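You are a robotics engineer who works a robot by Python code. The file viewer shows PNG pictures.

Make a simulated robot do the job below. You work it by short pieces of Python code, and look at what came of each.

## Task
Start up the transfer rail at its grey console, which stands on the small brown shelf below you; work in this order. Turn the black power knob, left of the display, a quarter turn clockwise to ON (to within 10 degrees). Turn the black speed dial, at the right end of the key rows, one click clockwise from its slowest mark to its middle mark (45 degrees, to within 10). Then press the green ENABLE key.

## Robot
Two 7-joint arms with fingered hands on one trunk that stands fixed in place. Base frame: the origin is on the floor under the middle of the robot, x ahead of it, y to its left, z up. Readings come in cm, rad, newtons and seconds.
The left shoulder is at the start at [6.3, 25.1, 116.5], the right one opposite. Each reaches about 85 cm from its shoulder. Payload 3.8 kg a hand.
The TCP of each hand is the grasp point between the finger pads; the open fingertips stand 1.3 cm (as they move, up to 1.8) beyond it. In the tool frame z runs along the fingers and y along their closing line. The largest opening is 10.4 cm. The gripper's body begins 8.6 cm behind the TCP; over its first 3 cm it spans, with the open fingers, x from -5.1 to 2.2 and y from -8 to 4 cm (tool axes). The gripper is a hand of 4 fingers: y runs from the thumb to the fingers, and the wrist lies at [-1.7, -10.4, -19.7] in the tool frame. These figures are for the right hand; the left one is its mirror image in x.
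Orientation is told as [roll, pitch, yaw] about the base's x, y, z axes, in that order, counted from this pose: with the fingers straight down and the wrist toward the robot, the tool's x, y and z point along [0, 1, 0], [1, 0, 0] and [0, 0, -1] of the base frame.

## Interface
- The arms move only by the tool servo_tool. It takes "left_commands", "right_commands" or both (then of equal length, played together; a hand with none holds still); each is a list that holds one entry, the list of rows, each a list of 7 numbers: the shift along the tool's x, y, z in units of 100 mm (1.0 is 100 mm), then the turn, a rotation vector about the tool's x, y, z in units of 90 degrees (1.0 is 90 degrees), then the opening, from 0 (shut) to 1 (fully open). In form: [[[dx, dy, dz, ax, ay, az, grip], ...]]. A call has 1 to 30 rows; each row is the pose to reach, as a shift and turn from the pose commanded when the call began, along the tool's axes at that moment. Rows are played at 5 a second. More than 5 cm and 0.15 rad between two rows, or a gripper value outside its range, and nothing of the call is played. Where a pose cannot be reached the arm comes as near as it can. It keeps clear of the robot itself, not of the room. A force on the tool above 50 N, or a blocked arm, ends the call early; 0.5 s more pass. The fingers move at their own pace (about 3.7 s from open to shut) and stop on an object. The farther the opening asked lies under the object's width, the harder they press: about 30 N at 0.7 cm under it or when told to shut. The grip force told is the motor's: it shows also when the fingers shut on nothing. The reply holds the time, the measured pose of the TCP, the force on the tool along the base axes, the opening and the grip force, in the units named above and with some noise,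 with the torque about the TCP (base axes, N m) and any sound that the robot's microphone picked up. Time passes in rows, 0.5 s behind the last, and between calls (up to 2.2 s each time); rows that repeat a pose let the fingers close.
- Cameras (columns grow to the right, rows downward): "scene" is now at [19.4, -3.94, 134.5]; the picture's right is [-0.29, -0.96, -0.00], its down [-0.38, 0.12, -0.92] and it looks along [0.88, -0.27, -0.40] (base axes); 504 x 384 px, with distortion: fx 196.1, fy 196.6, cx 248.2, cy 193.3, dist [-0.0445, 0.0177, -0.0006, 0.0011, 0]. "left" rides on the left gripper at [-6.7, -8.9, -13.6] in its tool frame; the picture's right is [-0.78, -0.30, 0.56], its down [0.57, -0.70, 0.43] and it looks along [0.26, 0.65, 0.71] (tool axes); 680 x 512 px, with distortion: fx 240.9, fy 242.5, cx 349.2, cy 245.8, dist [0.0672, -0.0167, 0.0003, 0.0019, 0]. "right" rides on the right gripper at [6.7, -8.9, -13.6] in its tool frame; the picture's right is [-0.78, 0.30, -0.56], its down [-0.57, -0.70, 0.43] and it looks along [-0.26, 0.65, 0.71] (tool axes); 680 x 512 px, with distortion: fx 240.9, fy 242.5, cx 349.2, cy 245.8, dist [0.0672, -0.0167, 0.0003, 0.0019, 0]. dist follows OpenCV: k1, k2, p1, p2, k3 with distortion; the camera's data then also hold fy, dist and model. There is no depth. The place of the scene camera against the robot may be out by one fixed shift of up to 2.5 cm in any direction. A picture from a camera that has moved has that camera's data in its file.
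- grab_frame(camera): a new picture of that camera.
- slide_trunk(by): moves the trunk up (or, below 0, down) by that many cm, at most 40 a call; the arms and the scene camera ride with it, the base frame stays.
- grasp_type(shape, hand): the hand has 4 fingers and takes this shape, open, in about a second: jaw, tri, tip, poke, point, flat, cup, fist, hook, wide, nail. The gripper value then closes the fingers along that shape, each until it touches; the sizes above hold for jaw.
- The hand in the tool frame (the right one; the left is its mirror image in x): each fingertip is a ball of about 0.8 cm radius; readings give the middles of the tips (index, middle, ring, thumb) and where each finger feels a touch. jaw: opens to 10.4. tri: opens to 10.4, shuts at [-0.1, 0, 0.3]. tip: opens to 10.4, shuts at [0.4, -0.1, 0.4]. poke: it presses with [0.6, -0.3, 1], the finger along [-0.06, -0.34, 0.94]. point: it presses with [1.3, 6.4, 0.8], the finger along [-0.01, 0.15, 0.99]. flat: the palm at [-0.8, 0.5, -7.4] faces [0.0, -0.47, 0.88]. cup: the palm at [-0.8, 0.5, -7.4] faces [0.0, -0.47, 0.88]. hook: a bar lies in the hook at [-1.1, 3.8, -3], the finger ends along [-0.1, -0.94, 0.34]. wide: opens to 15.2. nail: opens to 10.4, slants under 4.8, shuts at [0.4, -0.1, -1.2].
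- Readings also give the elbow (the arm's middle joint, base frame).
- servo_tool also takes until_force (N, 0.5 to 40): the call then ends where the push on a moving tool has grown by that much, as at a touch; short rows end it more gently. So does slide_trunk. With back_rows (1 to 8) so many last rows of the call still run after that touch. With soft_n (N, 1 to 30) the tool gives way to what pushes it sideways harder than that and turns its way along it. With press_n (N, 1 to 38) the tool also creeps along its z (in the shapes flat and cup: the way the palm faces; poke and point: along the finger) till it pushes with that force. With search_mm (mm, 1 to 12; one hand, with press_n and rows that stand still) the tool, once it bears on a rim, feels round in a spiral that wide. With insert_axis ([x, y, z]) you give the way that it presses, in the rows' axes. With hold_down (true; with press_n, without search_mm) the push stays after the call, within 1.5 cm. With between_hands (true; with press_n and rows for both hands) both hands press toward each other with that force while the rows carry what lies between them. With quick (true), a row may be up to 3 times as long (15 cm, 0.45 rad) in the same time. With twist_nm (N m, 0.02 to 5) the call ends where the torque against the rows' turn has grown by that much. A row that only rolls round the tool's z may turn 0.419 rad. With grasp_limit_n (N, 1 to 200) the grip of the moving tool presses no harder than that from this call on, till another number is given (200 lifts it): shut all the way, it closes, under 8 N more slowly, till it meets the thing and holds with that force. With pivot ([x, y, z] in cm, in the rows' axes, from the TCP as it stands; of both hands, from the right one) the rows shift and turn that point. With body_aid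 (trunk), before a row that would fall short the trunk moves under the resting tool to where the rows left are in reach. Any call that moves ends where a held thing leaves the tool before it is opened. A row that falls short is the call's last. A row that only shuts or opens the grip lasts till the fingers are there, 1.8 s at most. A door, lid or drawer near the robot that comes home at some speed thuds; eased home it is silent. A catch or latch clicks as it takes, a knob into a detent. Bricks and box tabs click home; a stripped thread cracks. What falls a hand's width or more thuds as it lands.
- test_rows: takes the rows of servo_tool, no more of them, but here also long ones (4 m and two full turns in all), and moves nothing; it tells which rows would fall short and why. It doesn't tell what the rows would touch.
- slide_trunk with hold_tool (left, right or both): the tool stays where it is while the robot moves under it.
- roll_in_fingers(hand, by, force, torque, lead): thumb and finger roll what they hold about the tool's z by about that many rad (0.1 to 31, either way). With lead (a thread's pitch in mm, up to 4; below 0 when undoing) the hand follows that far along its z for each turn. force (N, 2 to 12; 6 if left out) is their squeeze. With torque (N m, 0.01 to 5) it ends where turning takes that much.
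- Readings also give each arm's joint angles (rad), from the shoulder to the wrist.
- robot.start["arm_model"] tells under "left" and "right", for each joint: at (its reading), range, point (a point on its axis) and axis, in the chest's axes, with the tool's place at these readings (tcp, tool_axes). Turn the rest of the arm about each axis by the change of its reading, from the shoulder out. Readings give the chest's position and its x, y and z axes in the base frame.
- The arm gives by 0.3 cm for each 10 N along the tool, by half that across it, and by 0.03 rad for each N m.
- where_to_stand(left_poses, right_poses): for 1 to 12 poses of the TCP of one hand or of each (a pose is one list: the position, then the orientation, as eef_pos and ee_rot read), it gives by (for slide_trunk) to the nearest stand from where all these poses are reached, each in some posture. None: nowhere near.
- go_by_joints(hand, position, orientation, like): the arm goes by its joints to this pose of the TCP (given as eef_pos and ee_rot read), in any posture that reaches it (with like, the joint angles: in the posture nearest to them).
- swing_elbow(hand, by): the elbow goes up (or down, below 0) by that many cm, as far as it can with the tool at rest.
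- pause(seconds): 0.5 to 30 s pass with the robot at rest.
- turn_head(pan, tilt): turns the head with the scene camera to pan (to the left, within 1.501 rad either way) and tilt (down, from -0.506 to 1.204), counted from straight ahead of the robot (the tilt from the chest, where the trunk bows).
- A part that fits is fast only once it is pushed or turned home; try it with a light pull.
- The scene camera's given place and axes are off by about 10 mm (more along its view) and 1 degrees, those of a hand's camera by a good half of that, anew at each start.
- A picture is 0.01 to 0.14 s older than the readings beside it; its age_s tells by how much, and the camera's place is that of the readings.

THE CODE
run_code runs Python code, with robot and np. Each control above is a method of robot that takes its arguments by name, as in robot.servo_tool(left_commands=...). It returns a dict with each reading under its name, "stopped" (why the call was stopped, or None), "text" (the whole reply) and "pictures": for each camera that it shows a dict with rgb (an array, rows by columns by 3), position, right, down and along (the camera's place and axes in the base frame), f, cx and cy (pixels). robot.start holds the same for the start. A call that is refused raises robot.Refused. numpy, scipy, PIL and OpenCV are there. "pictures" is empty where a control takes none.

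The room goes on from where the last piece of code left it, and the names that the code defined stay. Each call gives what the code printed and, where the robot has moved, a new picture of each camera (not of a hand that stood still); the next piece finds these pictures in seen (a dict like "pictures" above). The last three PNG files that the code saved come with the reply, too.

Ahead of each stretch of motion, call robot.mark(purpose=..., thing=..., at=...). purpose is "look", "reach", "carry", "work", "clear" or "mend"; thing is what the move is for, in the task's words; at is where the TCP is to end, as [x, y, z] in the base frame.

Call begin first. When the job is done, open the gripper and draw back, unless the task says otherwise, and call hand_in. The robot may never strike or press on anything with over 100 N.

Request:
begin()

```text
The code runs in /workdir/runs/start0.
t: 0.0
left_eef_pos: [56.96, 7.87, 118.6]
left_ee_rot: [0.001, 0.002, 0.0]
left_wrist_force: [-0.4, 0.0, -0.2]
left_ft_torque: [0.03, -0.01, 0.02]
left_width: 10.38
left_grip_force: 0.0
left_shape: jaw
left_fingertips: [[-1.19, 5.85, 0.28], [1.1, 5.88, 0.41], [3.46, 5.96, 0.02], [-0.02, -5.98, 0.1]]
left_joint angles: [1.688, 0.239, -0.838, 1.576, 0.869, -2.018, 0.932]
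left_elbow: [38.32, 30.66, 118.55]
right_eef_pos: [40.01, -42.81, 117.01]
right_ee_rot: [0.0, 0.003, 0.0]
right_wrist_force: [0.6, 1.3, -0.5]
right_ft_torque: [0.0, -0.02, 0.03]
right_width: 10.39
right_grip_force: 0.1
right_shape: jaw
right_fingertips: [[1.18, 5.88, 0.3], [-1.11, 5.97, 0.42], [-3.47, 5.89, -0.02], [0.06, -6.0, -0.01]]
right_joint angles: [0.475, 1.635, 0.333, 2.094, 1.646, -1.578, 0.545]
right_elbow: [7.78, -57.14, 120.57]
trunk travel left (down, up): [-31.8, 43.9]
chest position: [4.76, -0.2, 116.67]
chest axes: [[0.993, -0.0001, -0.1184], [0.0002, 1.0, 0.0012], [0.1184, -0.0013, 0.993]]
head pan, tilt: [-0.295, 0.403]
at 0 s; pictures: scene, right, left
```

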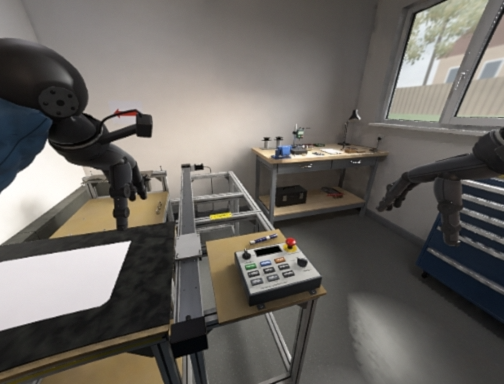

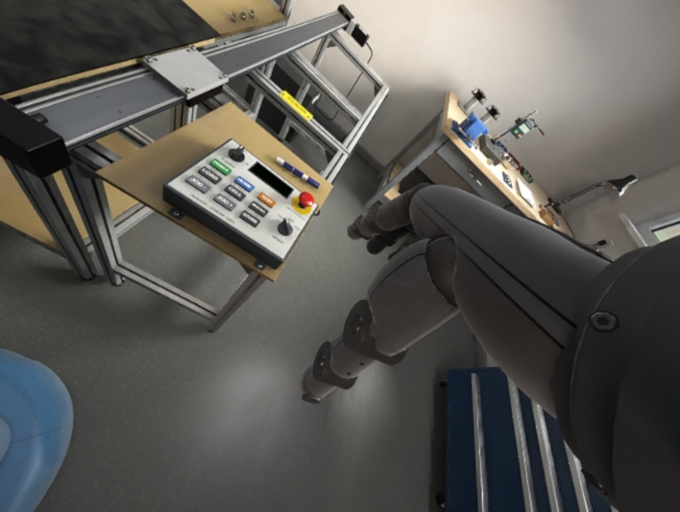

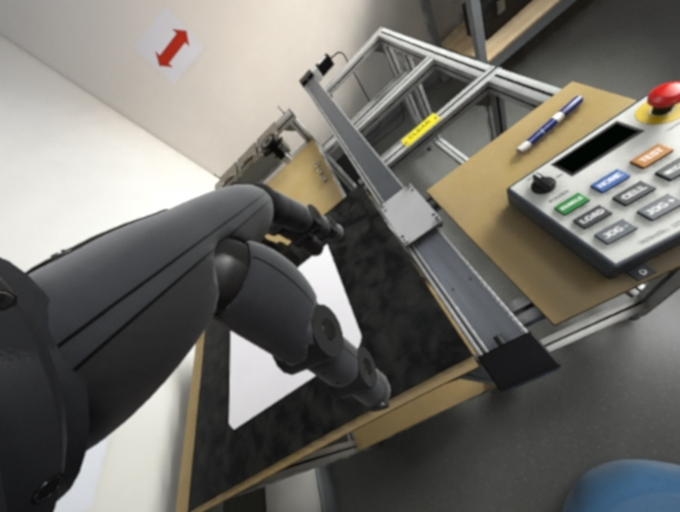

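```python
import cv2, os
from PIL import Image
P=robot.start['pictures']
for k,p in P.items():
    print(k,{a:(b if a!='rgb' else b.shape) for a,b in p.items()})
print(robot.start.keys())
print(robot.start['arm_model'])
def crop(p,x0,y0,x1,y1,s,name):
    im=Image.fromarray(np.asarray(p['rgb']).astype(np.uint8)).crop((x0,y0,x1,y1)).resize(((x1-x0)*s,(y1-y0)*s),Image.BICUBIC)
    im.save(name)
crop(P['scene'],220,220,340,320,8,'s.png')
crop(P['right'],150,120,340,290,6,'r.png')
crop(P['left'],490,70,680,300,5,'l.png')
```

```text
scene {'position': array([ 19.4 ,  -3.94, 134.5 ]), 'right': array([-2.907e-01, -9.568e-01, -2.000e-04]), 'down': array([-0.3785,  0.1153, -0.9184]), 'along': array([ 0.8787, -0.2669, -0.3957]), 'f': 196.1, 'cx': 248.2, 'cy': 193.3, 'fy': 196.6, 'dist': array([-0.0445,  0.0177, -0.0006,  0.0011,  0.    ]), 'model': 'radial', 'age_s': 0.036, 'rgb': (384, 504, 3)}
right {'position': array([ 31.16, -36.1 , 130.83]), 'right': array([ 0.2966, -0.7764,  0.5561]), 'down': array([-0.7022, -0.572 , -0.424 ]), 'along': array([ 0.6473, -0.2646, -0.7148]), 'f': 240.9, 'cx': 349.2, 'cy': 245.8, 'fy': 242.5, 'dist': array([ 0.0672, -0.0167,  0.0003,  0.0019,  0.    ]), 'model': 'radial', 'age_s': 0.027, 'rgb': (512, 680, 3)}
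left {'position': array([ 48.16,   1.02, 132.27]), 'right': array([-0.298 , -0.7749, -0.5575]), 'down': array([-0.7007,  0.5742, -0.4235]), 'along': array([ 0.6483,  0.2644, -0.714 ]), 'f': 240.9, 'cx': 349.2, 'cy': 245.8, 'fy': 242.5, 'dist': array([ 0.0672, -0.0167,  0.0003,  0.0019,  0.    ]), 'model': 'radial', 'age_s': 0.023, 'rgb': (512, 680, 3)}
dict_keys(['stopped', 'text', 't', 'left_eef_pos', 'left_ee_rot', 'left_wrist_force', 'left_ft_torque', 'left_width', 'left_grip_force', 'left_shape', 'left_fingertips', 'left_joint angles', 'left_elbow', 'right_eef_pos', 'right_ee_rot', 'right_wrist_force', 'right_ft_torque', 'right_width', 'right_grip_force', 'right_shape', 'right_fingertips', 'right_joint angles', 'right_elbow', 'trunk travel left (down, up)', 'chest position', 'chest axes', 'head pan, tilt', 'pictures', 'arm_model'])
{'left': {'at': [1.68773, 0.23841, -0.83846, 1.5769, 0.86865, -2.01673, 0.93148], 'range': [[-1.15192, 2.96706], [-0.40143, 2.56563], [-2.56563, 2.56563], [0.03491, 2.51327], [-2.86234, 2.86234], [-2.00713, 2.00713], [-3.00197, 3.00197]], 'point': [[1.62, 18.31, 0.03], [1.62, 25.21, 0.02], [10.95, 27.49, 1.15], [33.0, 30.69, 5.8], [36.69, 24.48, 12.68], [38.48, 9.85, 26.54], [42.3, 9.84, 22.58]], 'axis': [[-0.0001, -1.0, 0.0012], [-0.1198, 0.0012, 0.9928], [-0.9648, -0.2361, -0.1162], [0.2457, -0.6506, -0.7185], [-0.0882, 0.7232, -0.685], [-0.5783, -0.5971, -0.5559], [-0.6937, 0.0012, 0.7203]], 'slides': [False, False, False, False, False, False, False], 'tcp': [51.22, 8.14, 8.29], 'tool_axes': [[0.0004, 1.0, -0.0013], [0.9927, -0.0002, 0.1205], [0.1205, -0.0014, -0.9927]]}, 'right': {'at': [0.47403, 1.6352, 0.33301, 2.09509, 1.64532, -1.57743, 0.54419], 'range': [[-1.15192, 2.96706], [-0.40143, 2.56563], [-2.56563, 2.56563], [0.03491, 2.51327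], [-2.86234, 2.86234], [-2.00713, 2.00713], [-3.00197, 3.00197]], 'point': [[1.61, -18.02, 0.08], [1.61, -24.92, 0.09], [1.32, -34.57, 0.65], [2.69, -57.03, 4.11], [9.46, -54.61, 11.02], [21.85, -44.12, 23.11], [25.66, -44.13, 19.15]], 'axis': [[-0.0001, -1.0, 0.0012], [-0.8883, -0.0004, -0.4593], [-0.0297, -0.9978, 0.0584], [-0.7235, 0.0618, 0.6875], [0.6119, 0.5184, 0.5974], [0.3725, -0.8551, 0.3606], [0.6937, -0.0016, -0.7203]], 'slides': [False, False, False, False, False, False, False], 'tcp': [34.58, -42.48, 4.85], 'tool_axes': [[0.0005, 1.0, -0.0017], [0.9927, -0.0003, 0.1205], [0.1205, -0.0017, -0.9927]]}}
at 0 s; pictures: s.png, r.png, l.png
```

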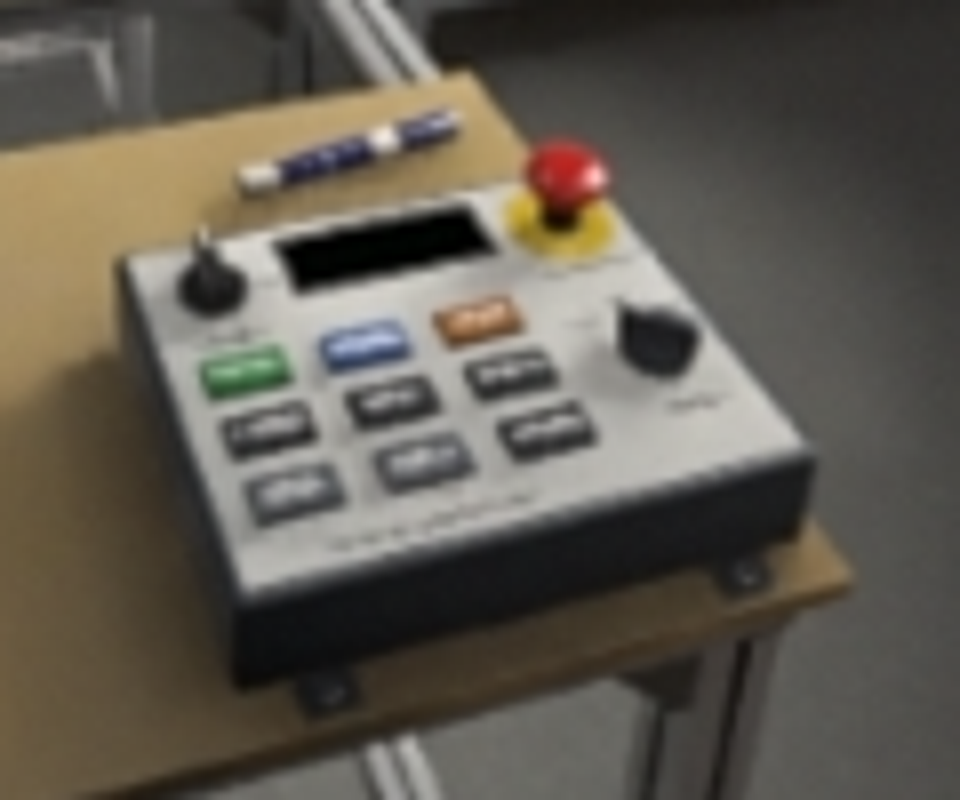

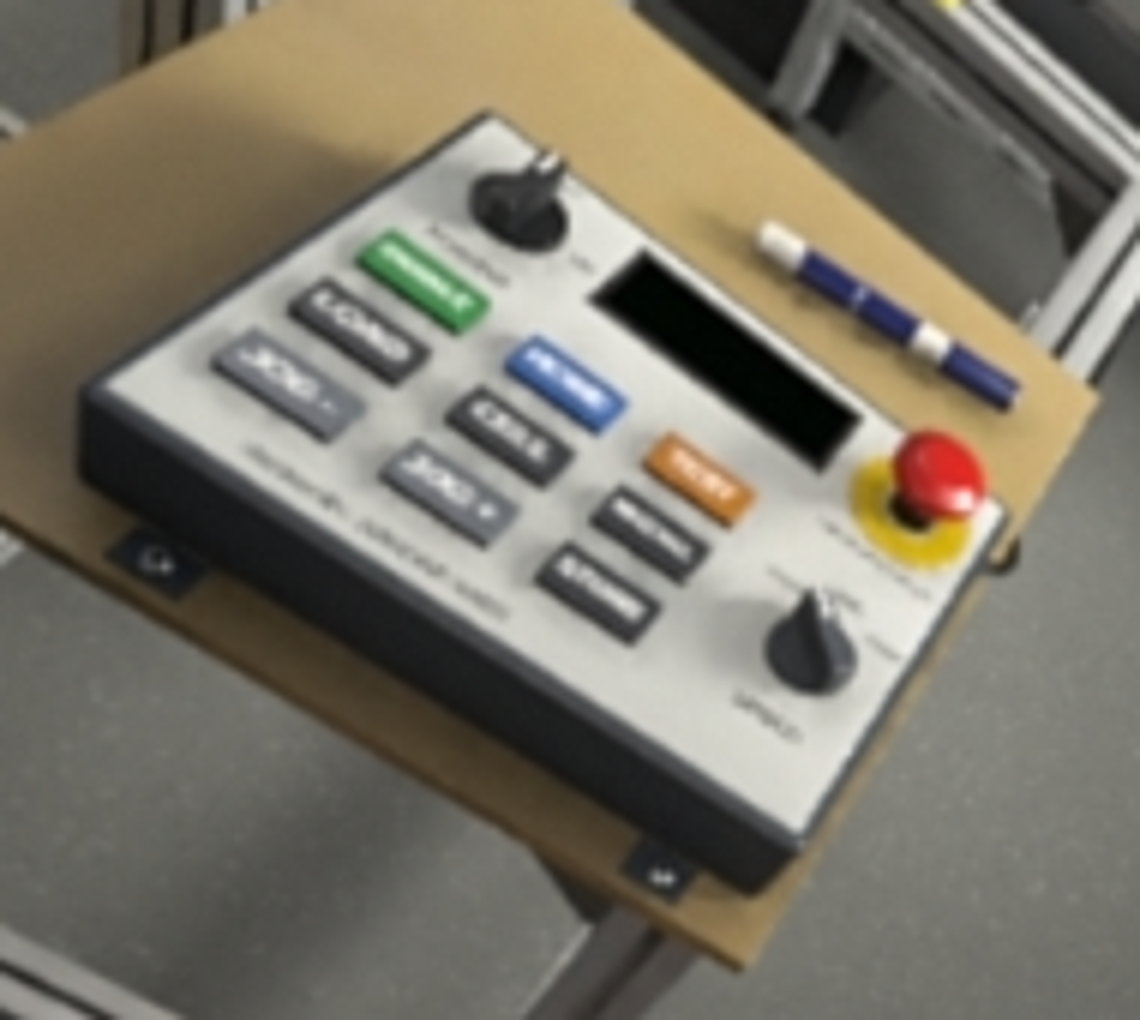

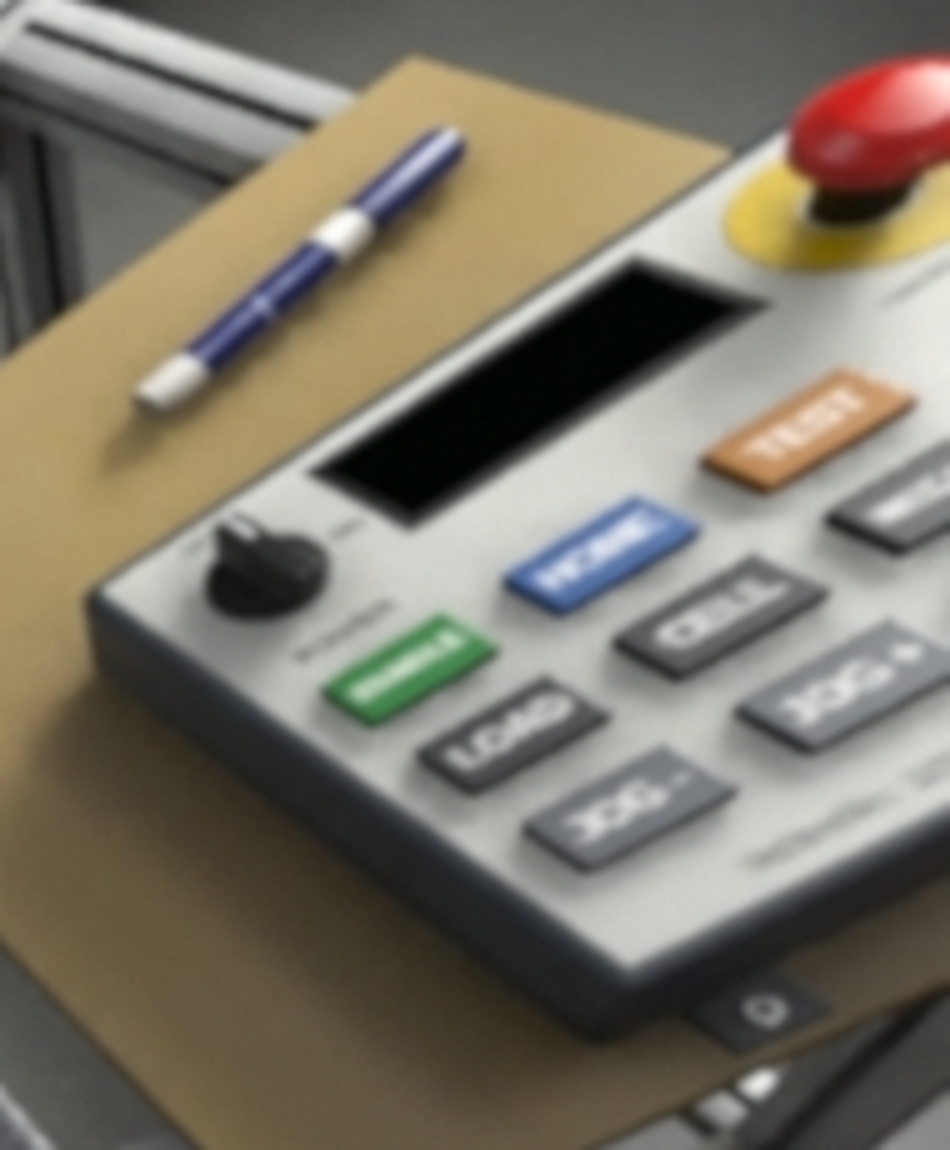

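```python
def ray(p,u,v):
    K=np.array([[p['f'],0,p['cx']],[0,p.get('fy',p['f']),p['cy']],[0,0,1.]])
    xy=cv2.undistortPointsIter(np.array([[[u,v]]],float),K,np.array(p['dist'],float),None,None,(cv2.TERM_CRITERIA_COUNT|cv2.TERM_CRITERIA_EPS,100,1e-9))[0,0]
    d=xy[0]*np.array(p['right'])+xy[1]*np.array(p['down'])+np.array(p['along'])
    return np.array(p['position'],float),d/np.linalg.norm(d)
def proj(p,X):
    X=np.atleast_2d(X).astype(float)
    R=np.array([p['right'],p['down'],p['along']])
    Y=(X-p['position'])@R.T
    K=np.array([[p['f'],0,p['cx']],[0,p.get('fy',p['f']),p['cy']],[0,0,1.]])
    return cv2.projectPoints(Y,np.zeros(3),np.zeros(3),K,np.array(p['dist'],float))[0][:,0]
def tri(rs):
    A=np.zeros((3,3));b=np.zeros(3)
    for o,d in rs:
        M=np.eye(3)-np.outer(d,d);A+=M;b+=M@o
    X=np.linalg.solve(A,b)
    return X,[np.linalg.norm(np.cross(X-o,d)) for o,d in rs]
C={'scene':(220,220,8),'right':(150,120,6),'left':(490,70,5)}
def un(c,u,v):
    x0,y0,s=C[c];return x0+(u+.5)/s-.5,y0+(v+.5)/s-.5
F={'BL':{'scene':(128,257),'right':(490,117),'left':(100,595)},
'FL':{'scene':(243,592),'right':(103,387),'left':(632,968)},
'FR':{'scene':(808,447),'right':(800,838)},
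'dTL':{'scene':(275,242),'right':(645,250),'left':(312,472)},
'dTR':{'scene':(470,202),'right':(862,418),'left':(635,258)},
'dBR':{'scene':(497,252),'right':(820,472),'left':(768,303)},
'dBL':{'scene':(298,293),'right':(590,298),'left':(410,525)},
'enable':{'scene':(245,367),'right':(424,277),'left':(410,667)},
'home':{'scene':(365,342),'right':(567,381),'left':(602,552)},
'test':{'scene':(479,317),'right':(701,476),'left':(808,427)},
'jog-':{'scene':(295,490),'right':(290,380),'left':(630,806)},
'jog+':{'scene':(424,458),'right':(450,490),'left':(845,683)},
'pwrtip':{'scene':(203,236),'right':(547,160),'left':(240,525)},
'pwrbase':{'scene':(213,290),'right':(519,210),'left':(266,575)},
'estop':{'scene':(567,170),'right':(940,472),'left':(890,118)},
'spd':{'scene':(658,343),'right':(812,652)},
'shelfBR':{'scene':(470,68),'right':(1098,397),'left':(412,57)},
'screw':{'scene':(330,692),'right':(155,560),'left':(765,1010)},
}
np.set_printoptions(precision=2,suppress=True)
W={}
for k,f in F.items():
    X,e=tri([ray(P[c],*un(c,*uv)) for c,uv in f.items()])
    W[k]=X
    s=''
    if 'left' in f:
        X2,e2=tri([ray(P[c],*un(c,*f[c])) for c in ('left','right')]); s=f'  LR {X2} {np.array(e2)}'
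    print(k,X,np.array(e),s)
```

```text
BL [ 77.03 -16.3   85.67] [0.3  0.29 0.47]   LR [ 77.05 -16.23  85.88] [0.35 0.35]
FL [ 58.02 -16.36  85.61] [0.36 0.17 0.52]   LR [ 57.97 -16.5   86.03] [0.31 0.31]
FR [ 58.28 -40.44  84.75] [0.14 0.14] 
dTL [ 76.32 -23.33  85.69] [0.47 0.3  0.61]   LR [ 76.29 -23.24  86.1 ] [0.4 0.4]
dTR [ 76.36 -33.5   85.67] [0.47 0.33 0.68]   LR [ 76.34 -33.38  86.07] [0.47 0.47]
dBR [ 72.5  -33.42  85.68] [0.47 0.24 0.7 ]   LR [ 72.38 -33.42  86.18] [0.45 0.45]
dBL [ 72.53 -23.28  85.74] [0.41 0.29 0.62]   LR [ 72.47 -23.25  86.16] [0.42 0.42]
enable [ 68.15 -19.47  86.28] [0.33 0.23 0.53]   LR [ 68.09 -19.5   86.66] [0.35 0.35]
home [ 68.17 -24.91  86.23] [0.39 0.25 0.59]   LR [ 68.11 -24.92  86.66] [0.39 0.39]
test [ 68.22 -30.34  86.21] [0.44 0.24 0.63]   LR [ 68.16 -30.31  86.68] [0.4 0.4]
jog- [ 61.48 -19.47  86.2 ] [0.4  0.19 0.54]   LR [ 61.44 -19.55  86.67] [0.31 0.31]
jog+ [ 61.63 -24.9   86.05] [0.39 0.26 0.61]   LR [ 61.59 -24.92  86.49] [0.4 0.4]
pwrtip [ 74.75 -19.51  88.02] [0.32 0.29 0.59]   LR [ 74.68 -19.53  88.36] [0.42 0.42]
pwrbase [ 73.68 -19.57  85.96] [0.47 0.28 0.64]   LR [ 73.62 -19.56  86.44] [0.41 0.41]
estop [ 73.73 -37.22  88.63] [0.43 0.34 0.7 ]   LR [ 73.7  -37.11  89.01] [0.49 0.49]
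spd [ 64.51 -37.05  85.75] [0.16 0.16] 
shelfBR [ 93.91 -41.87  80.56] [0.34 0.55 0.74]   LR [ 93.96 -41.73  80.71] [0.63 0.63]
screw [ 56.57 -19.29  80.94] [0.35 0.21 0.54]   LR [ 56.54 -19.39  81.39] [0.34 0.34]
at 0 s; pictures: none, as the robot has not moved
```

```python
def avg(cam,n=8):
    ps=[robot.grab_frame(camera=cam)['pictures'][cam] for _ in range(n)]
    q=dict(ps[-1]); q['rgb']=np.mean([np.asarray(p['rgb'],float) for p in ps],0)
    for k in ('position','right','down','along'): q[k]=np.mean([p[k] for p in ps],0)
    return q
A0={c:avg(c) for c in ('left','right','scene')}
def cropg(p,x0,y0,x1,y1,s,g=0.6):
    a=(np.clip(np.asarray(p['rgb'],float)/255,0,1)**g*255).astype(np.uint8)
    return Image.fromarray(a).crop((x0,y0,x1,y1)).resize(((x1-x0)*s,(y1-y0)*s),Image.LANCZOS)
def mont(ims,name):
    w=sum(i.width for i in ims);h=max(i.height for i in ims)
    o=Image.new('RGB',(w,h));x=0
    for i in ims:o.paste(i,(x,0));x+=i.width
    o.save(name)
mont([cropg(A0['left'],520,160,570,210,12,.5),cropg(A0['right'],215,132,265,182,12,.5)],'a.png')
mont([cropg(A0['right'],260,200,310,250,12,.5),cropg(A0['scene'],285,245,320,280,17,.5)],'b.png')
for yaw in (-90,-45,0,45,90,135):
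    for h in ('left','right'):
        try:
            r=robot.where_to_stand(**{h+'_poses':[[73.6,-19.5,87.5,0,0,np.radians(yaw)]]})
            print(h,yaw,r['text'][:300])
        except Exception as e: print(h,yaw,e)
```

```text
left -90 by: None
right -90 by: None
left -45 by: None
right -45 by: -30.0
left 0 by: None
right 0 by: -30.0
left 45 by: None
right 45 by: -30.0
left 90 by: None
right 90 by: None
left 135 by: None
right 135 by: None
at 0 s; pictures: scene, a.png, b.png
```

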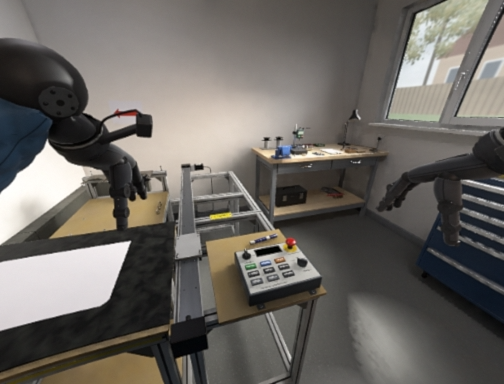

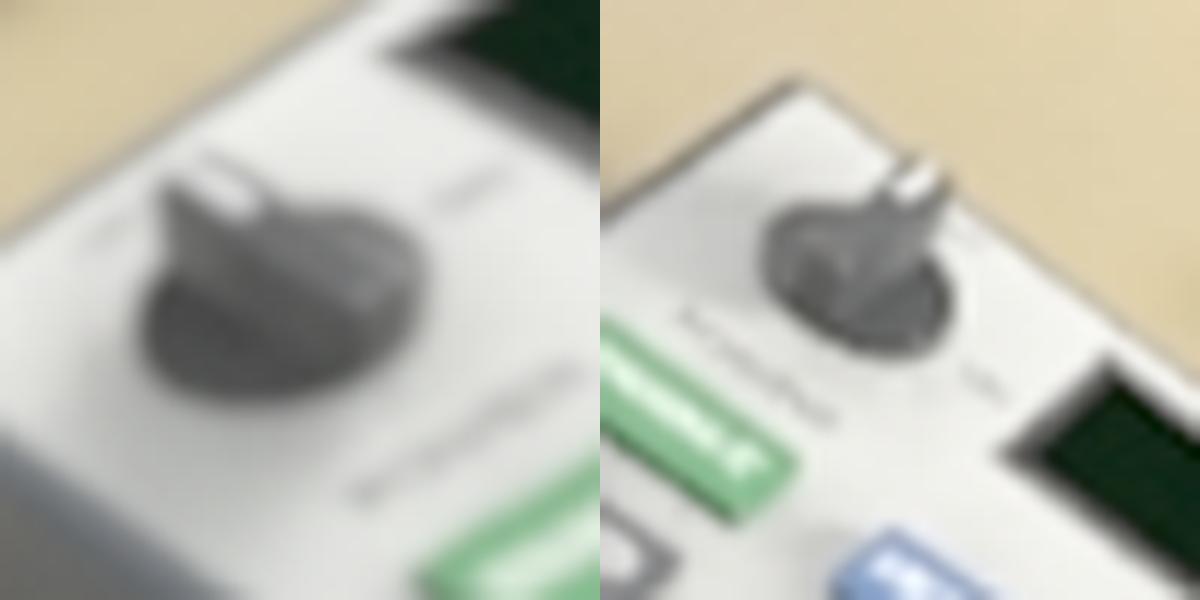

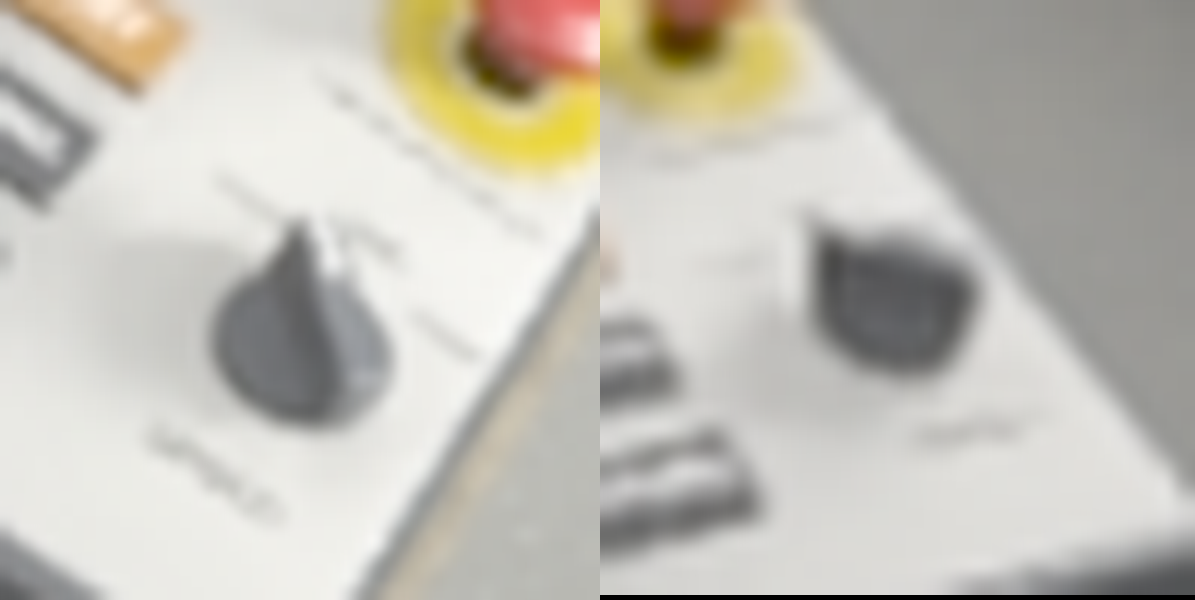

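```python
from scipy.spatial.transform import Rotation as Rot, Slerp
R0=np.array([[0,1,0],[1,0,0],[0,0,-1.]]).T
def R_of(rpy): return Rot.from_euler('xyz',rpy).as_matrix()@R0
def rpy_of(R): return Rot.from_matrix(R@R0.T).as_euler('xyz')
def Rz(a): return Rot.from_euler('z',a,degrees=True).as_matrix()
def Rg(yaw,ty=0,tx=0):
    # ty: lean about tool y (index side goes down), tx: lean about tool x (fingers point away from the wrist side)
    return Rz(yaw)@R0@Rot.from_euler('x',-tx,degrees=True).as_matrix()@Rot.from_euler('y',-ty,degrees=True).as_matrix()
print(Rg(90,30,0),Rg(0,0,10))
def pose(p,R): return [float(x) for x in list(p)+list(rpy_of(R))]
K1=np.array([73.6,-19.5,87.8]);K2=np.array([64.4,-36.9,87.8])
for ty in (0,10,15,20,30,40):
    out=[]
    for tx in (0,8,15):
        a=robot.where_to_stand(right_poses=[pose(K1,Rg(90,ty,tx))])['text']
        b=robot.where_to_stand(right_poses=[pose(K1,Rg(-5,ty,tx))])['text']
        out.append((tx,a,b))
    print(ty,out)
for yaw in (135,90,-45,-90,45,0):
    print('spd',yaw,[(ty,robot.where_to_stand(right_poses=[pose(K2,Rg(yaw,ty))])['text']) for ty in (-20,0,10,20,30)])
crop(A0['left'],280,150,600,420,3,'l.png')
crop(A0['right'],0,0,320,200,3,'r.png')
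crop(A0['scene'],0,150,260,384,4,'s.png')
```

```text
[[-0.87  0.    0.5 ]
 [ 0.    1.   -0.  ]
 [-0.5   0.   -0.87]] [[ 0.    0.98  0.17]
 [ 1.    0.    0.  ]
 [ 0.    0.17 -0.98]]
0 [(0, 'by: None', 'by: -30.0'), (8, 'by: None', 'by: -20.0'), (15, 'by: None', 'by: -10.0')]
10 [(0, 'by: -30.0', 'by: -30.0'), (8, 'by: -30.0', 'by: -20.0'), (15, 'by: -30.0', 'by: -10.0')]
15 [(0, 'by: -30.0', 'by: -30.0'), (8, 'by: -30.0', 'by: -20.0'), (15, 'by: -30.0', 'by: -10.0')]
20 [(0, 'by: -30.0', 'by: -30.0'), (8, 'by: -30.0', 'by: -20.0'), (15, 'by: -30.0', 'by: -20.0')]
30 [(0, 'by: -30.0', 'by: -30.0'), (8, 'by: -30.0', 'by: -30.0'), (15, 'by: -30.0', 'by: -20.0')]
40 [(0, 'by: -20.0', 'by: -30.0'), (8, 'by: -20.0', 'by: -30.0'), (15, 'by: -20.0', 'by: -20.0')]
spd 135 [(-20, 'by: None'), (0, 'by: None'), (10, 'by: None'), (20, 'by: -30.0'), (30, 'by: -30.0')]
spd 90 [(-20, 'by: None'), (0, 'by: -30.0'), (10, 'by: -30.0'), (20, 'by: -30.0'), (30, 'by: -20.0')]
spd -45 [(-20, 'by: 0.0'), (0, 'by: -10.0'), (10, 'by: -10.0'), (20, 'by: -20.0'), (30, 'by: -20.0')]
spd -90 [(-20, 'by: -10.0'), (0, 'by: -20.0'), (10, 'by: -30.0'), (20, 'by: -30.0'), (30, 'by: -30.0')]
spd 45 [(-20, 'by: -30.0'), (0, 'by: -20.0'), (10, 'by: -10.0'), (20, 'by: -10.0'), (30, 'by: 0.0')]
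spd 0 [(-20, 'by: -10.0'), (0, 'by: 0.0'), (10, 'by: 0.0'), (20, 'by: 0.0'), (30, 'by: 0.0')]
at 0 s; pictures: scene, l.png, r.png, s.png
```

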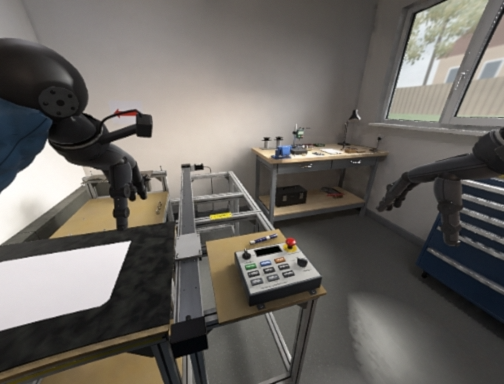

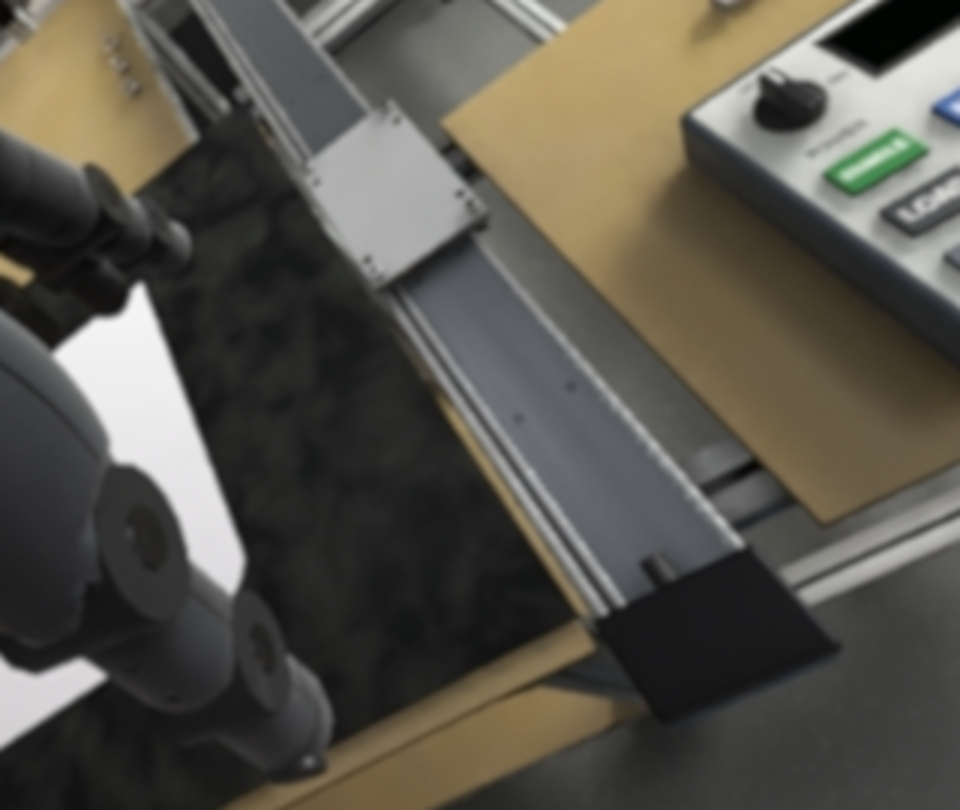

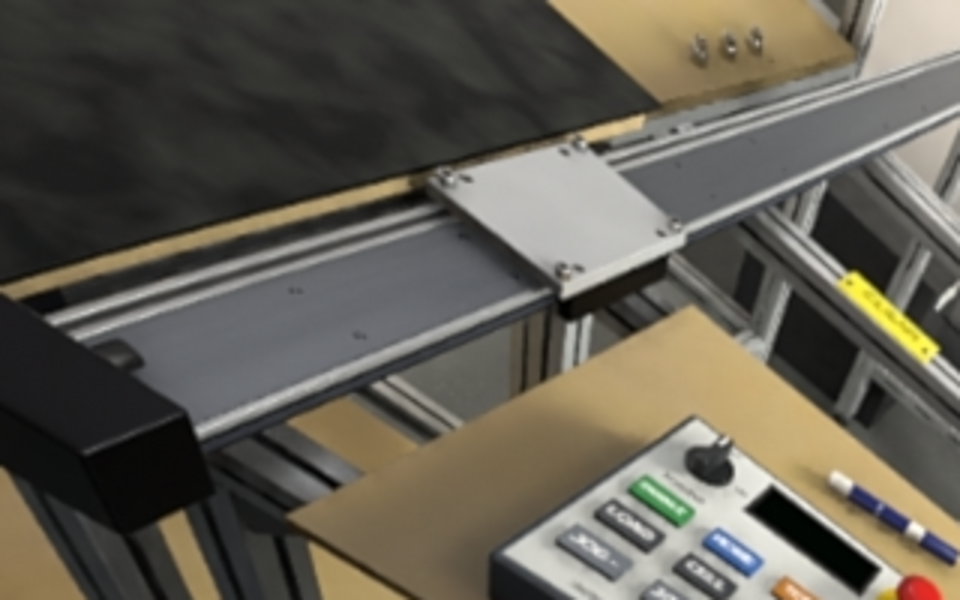

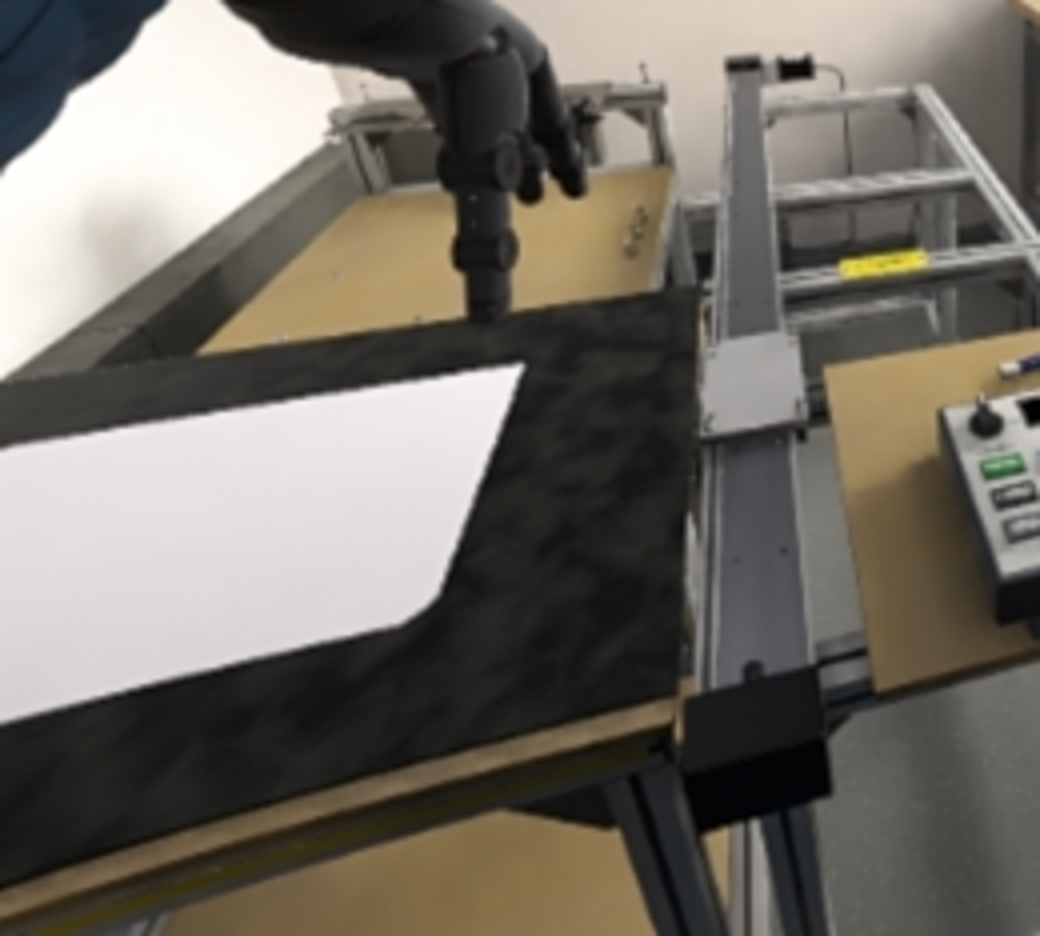

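```python
C={'scene':(0,150,4),'right':(0,0,3),'left':(280,150,3)}
F2={'carrFR':{'scene':(806,421),'right':(562,291),'left':(486,211)},
'carrFL':{'scene':(701,433),'right':(428,180),'left':(374,288)},
'carrBR':{'scene':(798,334),'right':(686,236),'left':(392,104)},
'endBR':{'scene':(817,668),'right':(186,411),'left':(748,547)},
'endFR':{'scene':(826,738),'right':(84,458),'left':(838,648)},
'matBR':{'scene':(699,288),'right':(663,105),'left':(250,108)},
'matFR':{'scene':(677,697),'left':(578,617)},
'shelfBL':{'scene':(824,367),'right':(692,306),'left':(442,123)},
'shelfFL':{'scene':(876,694),'right':(288,517),'left':(824,524)},
'paper':{'scene':(524,363),'left':(142,281)},
}
for k,f in F2.items():
    X,e=tri([ray(A0[c],*un(c,*uv)) for c,uv in f.items()]);print(k,X,np.array(e))
for z in (118.6,112,108):
    print(z,robot.where_to_stand(left_poses=[[57,7.9,z,0,0,0]],right_poses=[pose(K1,Rg(90,15)),pose(K1,Rg(0,15))])['text'])
```

```text
carrFR [80.59 -3.71 84.34] [0.35 0.4  0.59]
carrFL [80.39  5.79 85.03] [0.29 0.34 0.36]
carrBR [95.29 -3.81 84.52] [0.6  0.28 0.53]
endBR [55.27 -2.47 84.86] [0.26 0.19 0.24]
endFR [50.49 -2.6  84.81] [0.12 0.13 0.18]
matBR [107.22   6.76  85.08] [0.29 0.2  0.09]
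matFR [56.06  6.39 84.08] [0.04 0.04]
shelfBL [93.83 -6.27 80.35] [0.37 0.33 0.49]
shelfFL [55.49 -6.28 80.21] [0.25 0.15 0.33]
paper [98.02 24.68 84.09] [0.44 0.44]
118.6 by: -20.0
112 by: -20.0
108 by: -20.0
at 0 s; pictures: scene
```

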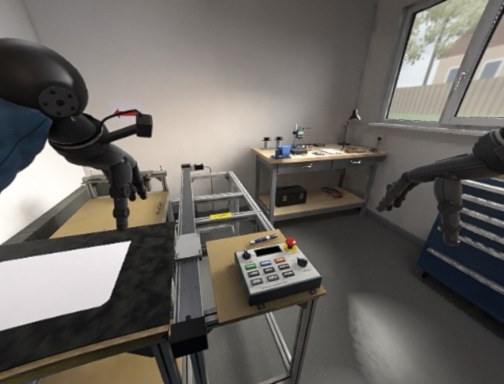

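```python
robot.mark(purpose='reach',thing='black power knob',at=[40.0,-42.8,96.0])
r=robot.slide_trunk(by=-21)
print(r['text'])
for ty in (0,10,15,20,25):
    print(ty,robot.where_to_stand(right_poses=[pose(K1,Rg(90,ty)),pose(K1,Rg(-5,ty))])['text'])
```

```text
t: 3.2
left_eef_pos: [56.81, 7.92, 97.67]
left_ee_rot: [0.004, 0.0, 0.0]
left_wrist_force: [-0.1, -0.6, -0.4]
left_ft_torque: [0.01, -0.01, -0.02]
left_width: 10.38
left_grip_force: 0.2
left_shape: jaw
left_fingertips: [[-1.19, 5.85, 0.28], [1.1, 5.88, 0.41], [3.46, 5.96, 0.02], [-0.02, -5.98, 0.1]]
left_joint angles: [2.066, 0.382, -1.004, 1.868, 1.197, -2.028, 1.265]
left_elbow: [44.48, 34.85, 101.41]
right_eef_pos: [39.84, -42.81, 96.02]
right_ee_rot: [-0.003, 0.001, -0.001]
right_wrist_force: [-0.1, 0.3, 0.2]
right_ft_torque: [-0.02, 0.02, -0.02]
right_width: 10.39
right_grip_force: 0.1
right_shape: jaw
right_fingertips: [[1.18, 5.88, 0.3], [-1.11, 5.97, 0.42], [-3.47, 6.04, -0.06], [0.06, -6.0, -0.01]]
right_joint angles: [0.703, 1.354, 0.709, 2.258, 1.67, -2.026, 0.602]
right_elbow: [18.28, -57.03, 91.54]
trunk travel left (down, up): [-10.8, 64.9]
chest position: [12.9, -0.01, 95.62]
chest axes: [[0.942, 0.0004, -0.3355], [0.0, 1.0, 0.0011], [0.3355, -0.0011, 0.942]]
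head pan, tilt: [-0.295, 0.403]
0 by: None
10 by: -10.0
15 by: -10.0
20 by: -10.0
25 by: -10.0
at 3 s; pictures: scene, right, left
```

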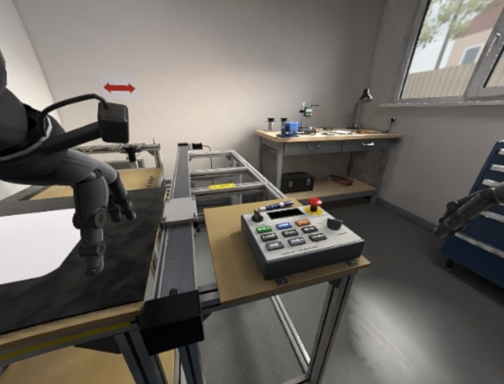

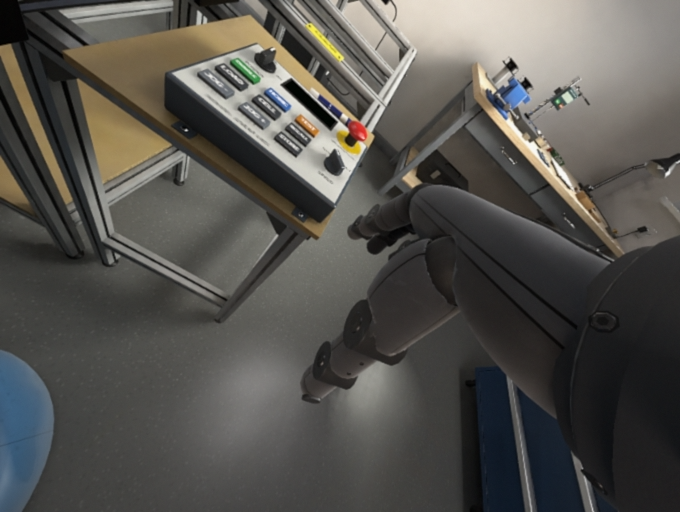

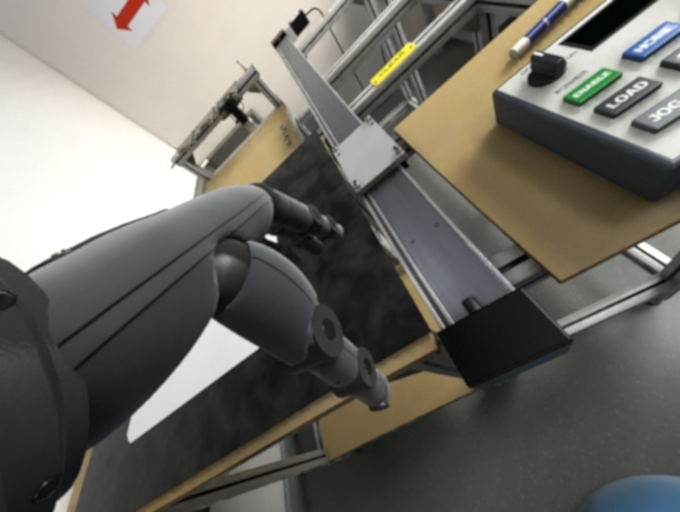

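```python
from scipy.optimize import least_squares
A1={c:avg(c) for c in ('left','right','scene')}
AM=robot.start['arm_model']
def fk(q,rd,h='right',full=False):
    m=AM[h];T=np.eye(4);pts=[]
    for i in range(7):
        ax=np.array(m['axis'][i]);ax=ax/np.linalg.norm(ax);pt=np.array(m['point'][i])
        pts.append(T[:3,:3]@pt+T[:3,3])
        R=Rot.from_rotvec(ax*(q[i]-m['at'][i])).as_matrix()
        S=np.eye(4);S[:3,:3]=R;S[:3,3]=pt-R@pt
        T=T@S
    Cx=np.array(rd['chest axes']).T;cp=np.array(rd['chest position'])
    p=Cx@(T[:3,:3]@np.array(m['tcp'])+T[:3,3])+cp
    R=Cx@T[:3,:3]@np.array(m['tool_axes']).T
    if full: return p,R,np.array(pts)@Cx.T+cp
    return p,R
print(fk(r['right_joint angles'],r,full=True))
lim=np.array(AM['right']['range'])
def ik(p,R,rd,q0,w=0.02):
    q0=np.clip(q0,lim[:,0]+1e-3,lim[:,1]-1e-3)
    def f(q):
        a,B=fk(q,rd)
        return np.r_[a-p,20*Rot.from_matrix(B@R.T).as_rotvec(),w*(q-q0)]
    s=least_squares(f,q0,bounds=(lim[:,0],lim[:,1]))
    return s.x,np.linalg.norm(s.fun[:6])
for ty in (5,10,15,20):
    q=np.array(r['right_joint angles'])
    for yaw in (90,60,30,-5):
        q,e=ik(K1,Rg(yaw,ty),r,q);pts=fk(q,r,full=True)[2]
        print(ty,yaw,q,round(e,2),pts[3],round(np.linalg.norm(pts[5]-pts[1]),1))
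for yaws,ty in (((135,90),10),((135,90),20),((-45,-90),0),((-45,-90),-10)):
    q=np.array(r['right_joint angles'])
    for yaw in yaws:
        q,e=ik(K2,Rg(yaw,ty),r,q);pts=fk(q,r,full=True)[2]
        print('spd',ty,yaw,q,round(e,2),pts[3],round(np.linalg.norm(pts[5]-pts[1]),1))
mont([cropg(A1['left'],520,40,580,100,10,.5),cropg(A1['right'],240,35,290,85,12,.5)],'a.png')
mont([cropg(A1['right'],310,138,360,188,12,.5),cropg(A1['scene'],235,190,365,290,6,.6)],'b.png')
```

```text
(array([ 39.59, -42.51,  96.43]), array([[ 0.,  1.,  0.],
       [ 1., -0., -0.],
       [-0.,  0., -1.]]), array([[ 14.44, -18.03,  95.14],
       [ 14.45, -24.93,  95.14],
       [ 15.19, -34.37,  93.19],
       [ 18.35, -56.83,  91.21],
       [ 22.52, -54.45,  99.95],
       [ 29.09, -44.1 , 116.06],
       [ 32.41, -44.12, 111.68]]))
5 90 [ 1.82  0.2  -0.35  0.66  1.1  -1.88 -1.26] 0.0 [ 46.38 -30.28  95.05] 60.6
5 60 [ 1.61  0.24 -0.28  1.14  0.91 -1.8  -0.66] 0.0 [ 45.4  -31.86  88.64] 55.4
5 30 [ 1.53  0.22 -0.3   1.38  0.61 -1.81 -0.15] 0.0 [ 44.86 -31.16  85.96] 51.6
5 -5 [ 1.53  0.15 -0.4   1.43  0.22 -1.93  0.36] 0.0 [ 45.24 -28.58  85.82] 50.7
10 90 [ 1.74  0.25 -0.37  0.85  1.15 -1.85 -1.21] 0.0 [ 45.99 -31.76  92.52] 58.9
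10 60 [ 1.58  0.27 -0.33  1.24  0.91 -1.77 -0.64] 0.0 [ 44.97 -32.75  87.71] 53.9
10 30 [ 1.53  0.24 -0.37  1.43  0.58 -1.8  -0.14] 0.0 [ 44.74 -31.67  85.91] 50.8
10 -5 [ 1.56  0.16 -0.47  1.41  0.21 -1.94  0.36] 0.0 [ 45.45 -28.63  86.59] 51.1
15 90 [ 1.68  0.29 -0.38  1.    1.17 -1.81 -1.19] 0.0 [ 45.47 -33.    90.58] 57.2
15 60 [ 1.55  0.3  -0.36  1.33  0.89 -1.73 -0.64] 0.0 [ 44.55 -33.44  86.8 ] 52.4
15 30 [ 1.52  0.25 -0.42  1.47  0.54 -1.79 -0.15] 0.0 [ 44.64 -31.87  85.75] 50.0
15 -5 [ 1.58  0.15 -0.53  1.39  0.17 -1.96  0.34] 0.0 [ 45.64 -28.29  87.16] 51.5
20 90 [ 1.62  0.32 -0.38  1.13  1.18 -1.76 -1.18] 0.0 [ 44.87 -34.11  88.93] 55.5
20 60 [ 1.52  0.32 -0.39  1.42  0.86 -1.7  -0.64] 0.0 [ 44.12 -34.02  85.92] 50.9
20 30 [ 1.52  0.26 -0.47  1.51  0.49 -1.79 -0.16] 0.0 [ 44.56 -31.91  85.51] 49.2
20 -5 [ 1.6   0.14 -0.58  1.37  0.13 -1.97  0.31] 0.0 [ 45.8  -27.76  87.57] 51.9
spd 10 135 [ 2.28  0.6  -2.09  0.6   2.58 -2.01 -2.32] 0.0 [ 41.2  -40.96 103.83] 61.0
spd 10 90 [ 2.51  0.93 -2.19  1.2   2.56 -1.35 -1.53] 0.0 [ 32.85 -49.38 105.71] 54.6
spd 20 135 [ 2.05  0.77 -1.38  0.78  2.19 -2.01 -2.19] 0.0 [ 39.36 -45.21  99.17] 59.6
spd 20 90 [ 2.03  1.11 -1.37  1.39  2.1  -1.39 -1.37] 0.0 [ 31.24 -52.49  97.72] 51.5
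spd 0 -45 [-0.38  2.3   0.8   1.78  1.42 -1.38  1.6 ] 0.0 [ 31.33 -47.47 111.11] 43.6
spd 0 -90 [-0.5   2.57  0.78  1.48  1.68 -1.72  2.18] 0.0 [ 36.89 -40.74 112.3 ] 49.8
spd -10 -45 [ 1.48  0.85 -0.58  1.87  0.72 -2.01  1.27] 0.0 [ 35.82 -48.18  87.98] 41.5
spd -10 -90 [ 2.27  0.81 -1.72  1.65  1.23 -2.01  2.3 ] 0.0 [ 37.28 -46.36 103.34] 46.4
at 3 s; pictures: a.png, b.png
```

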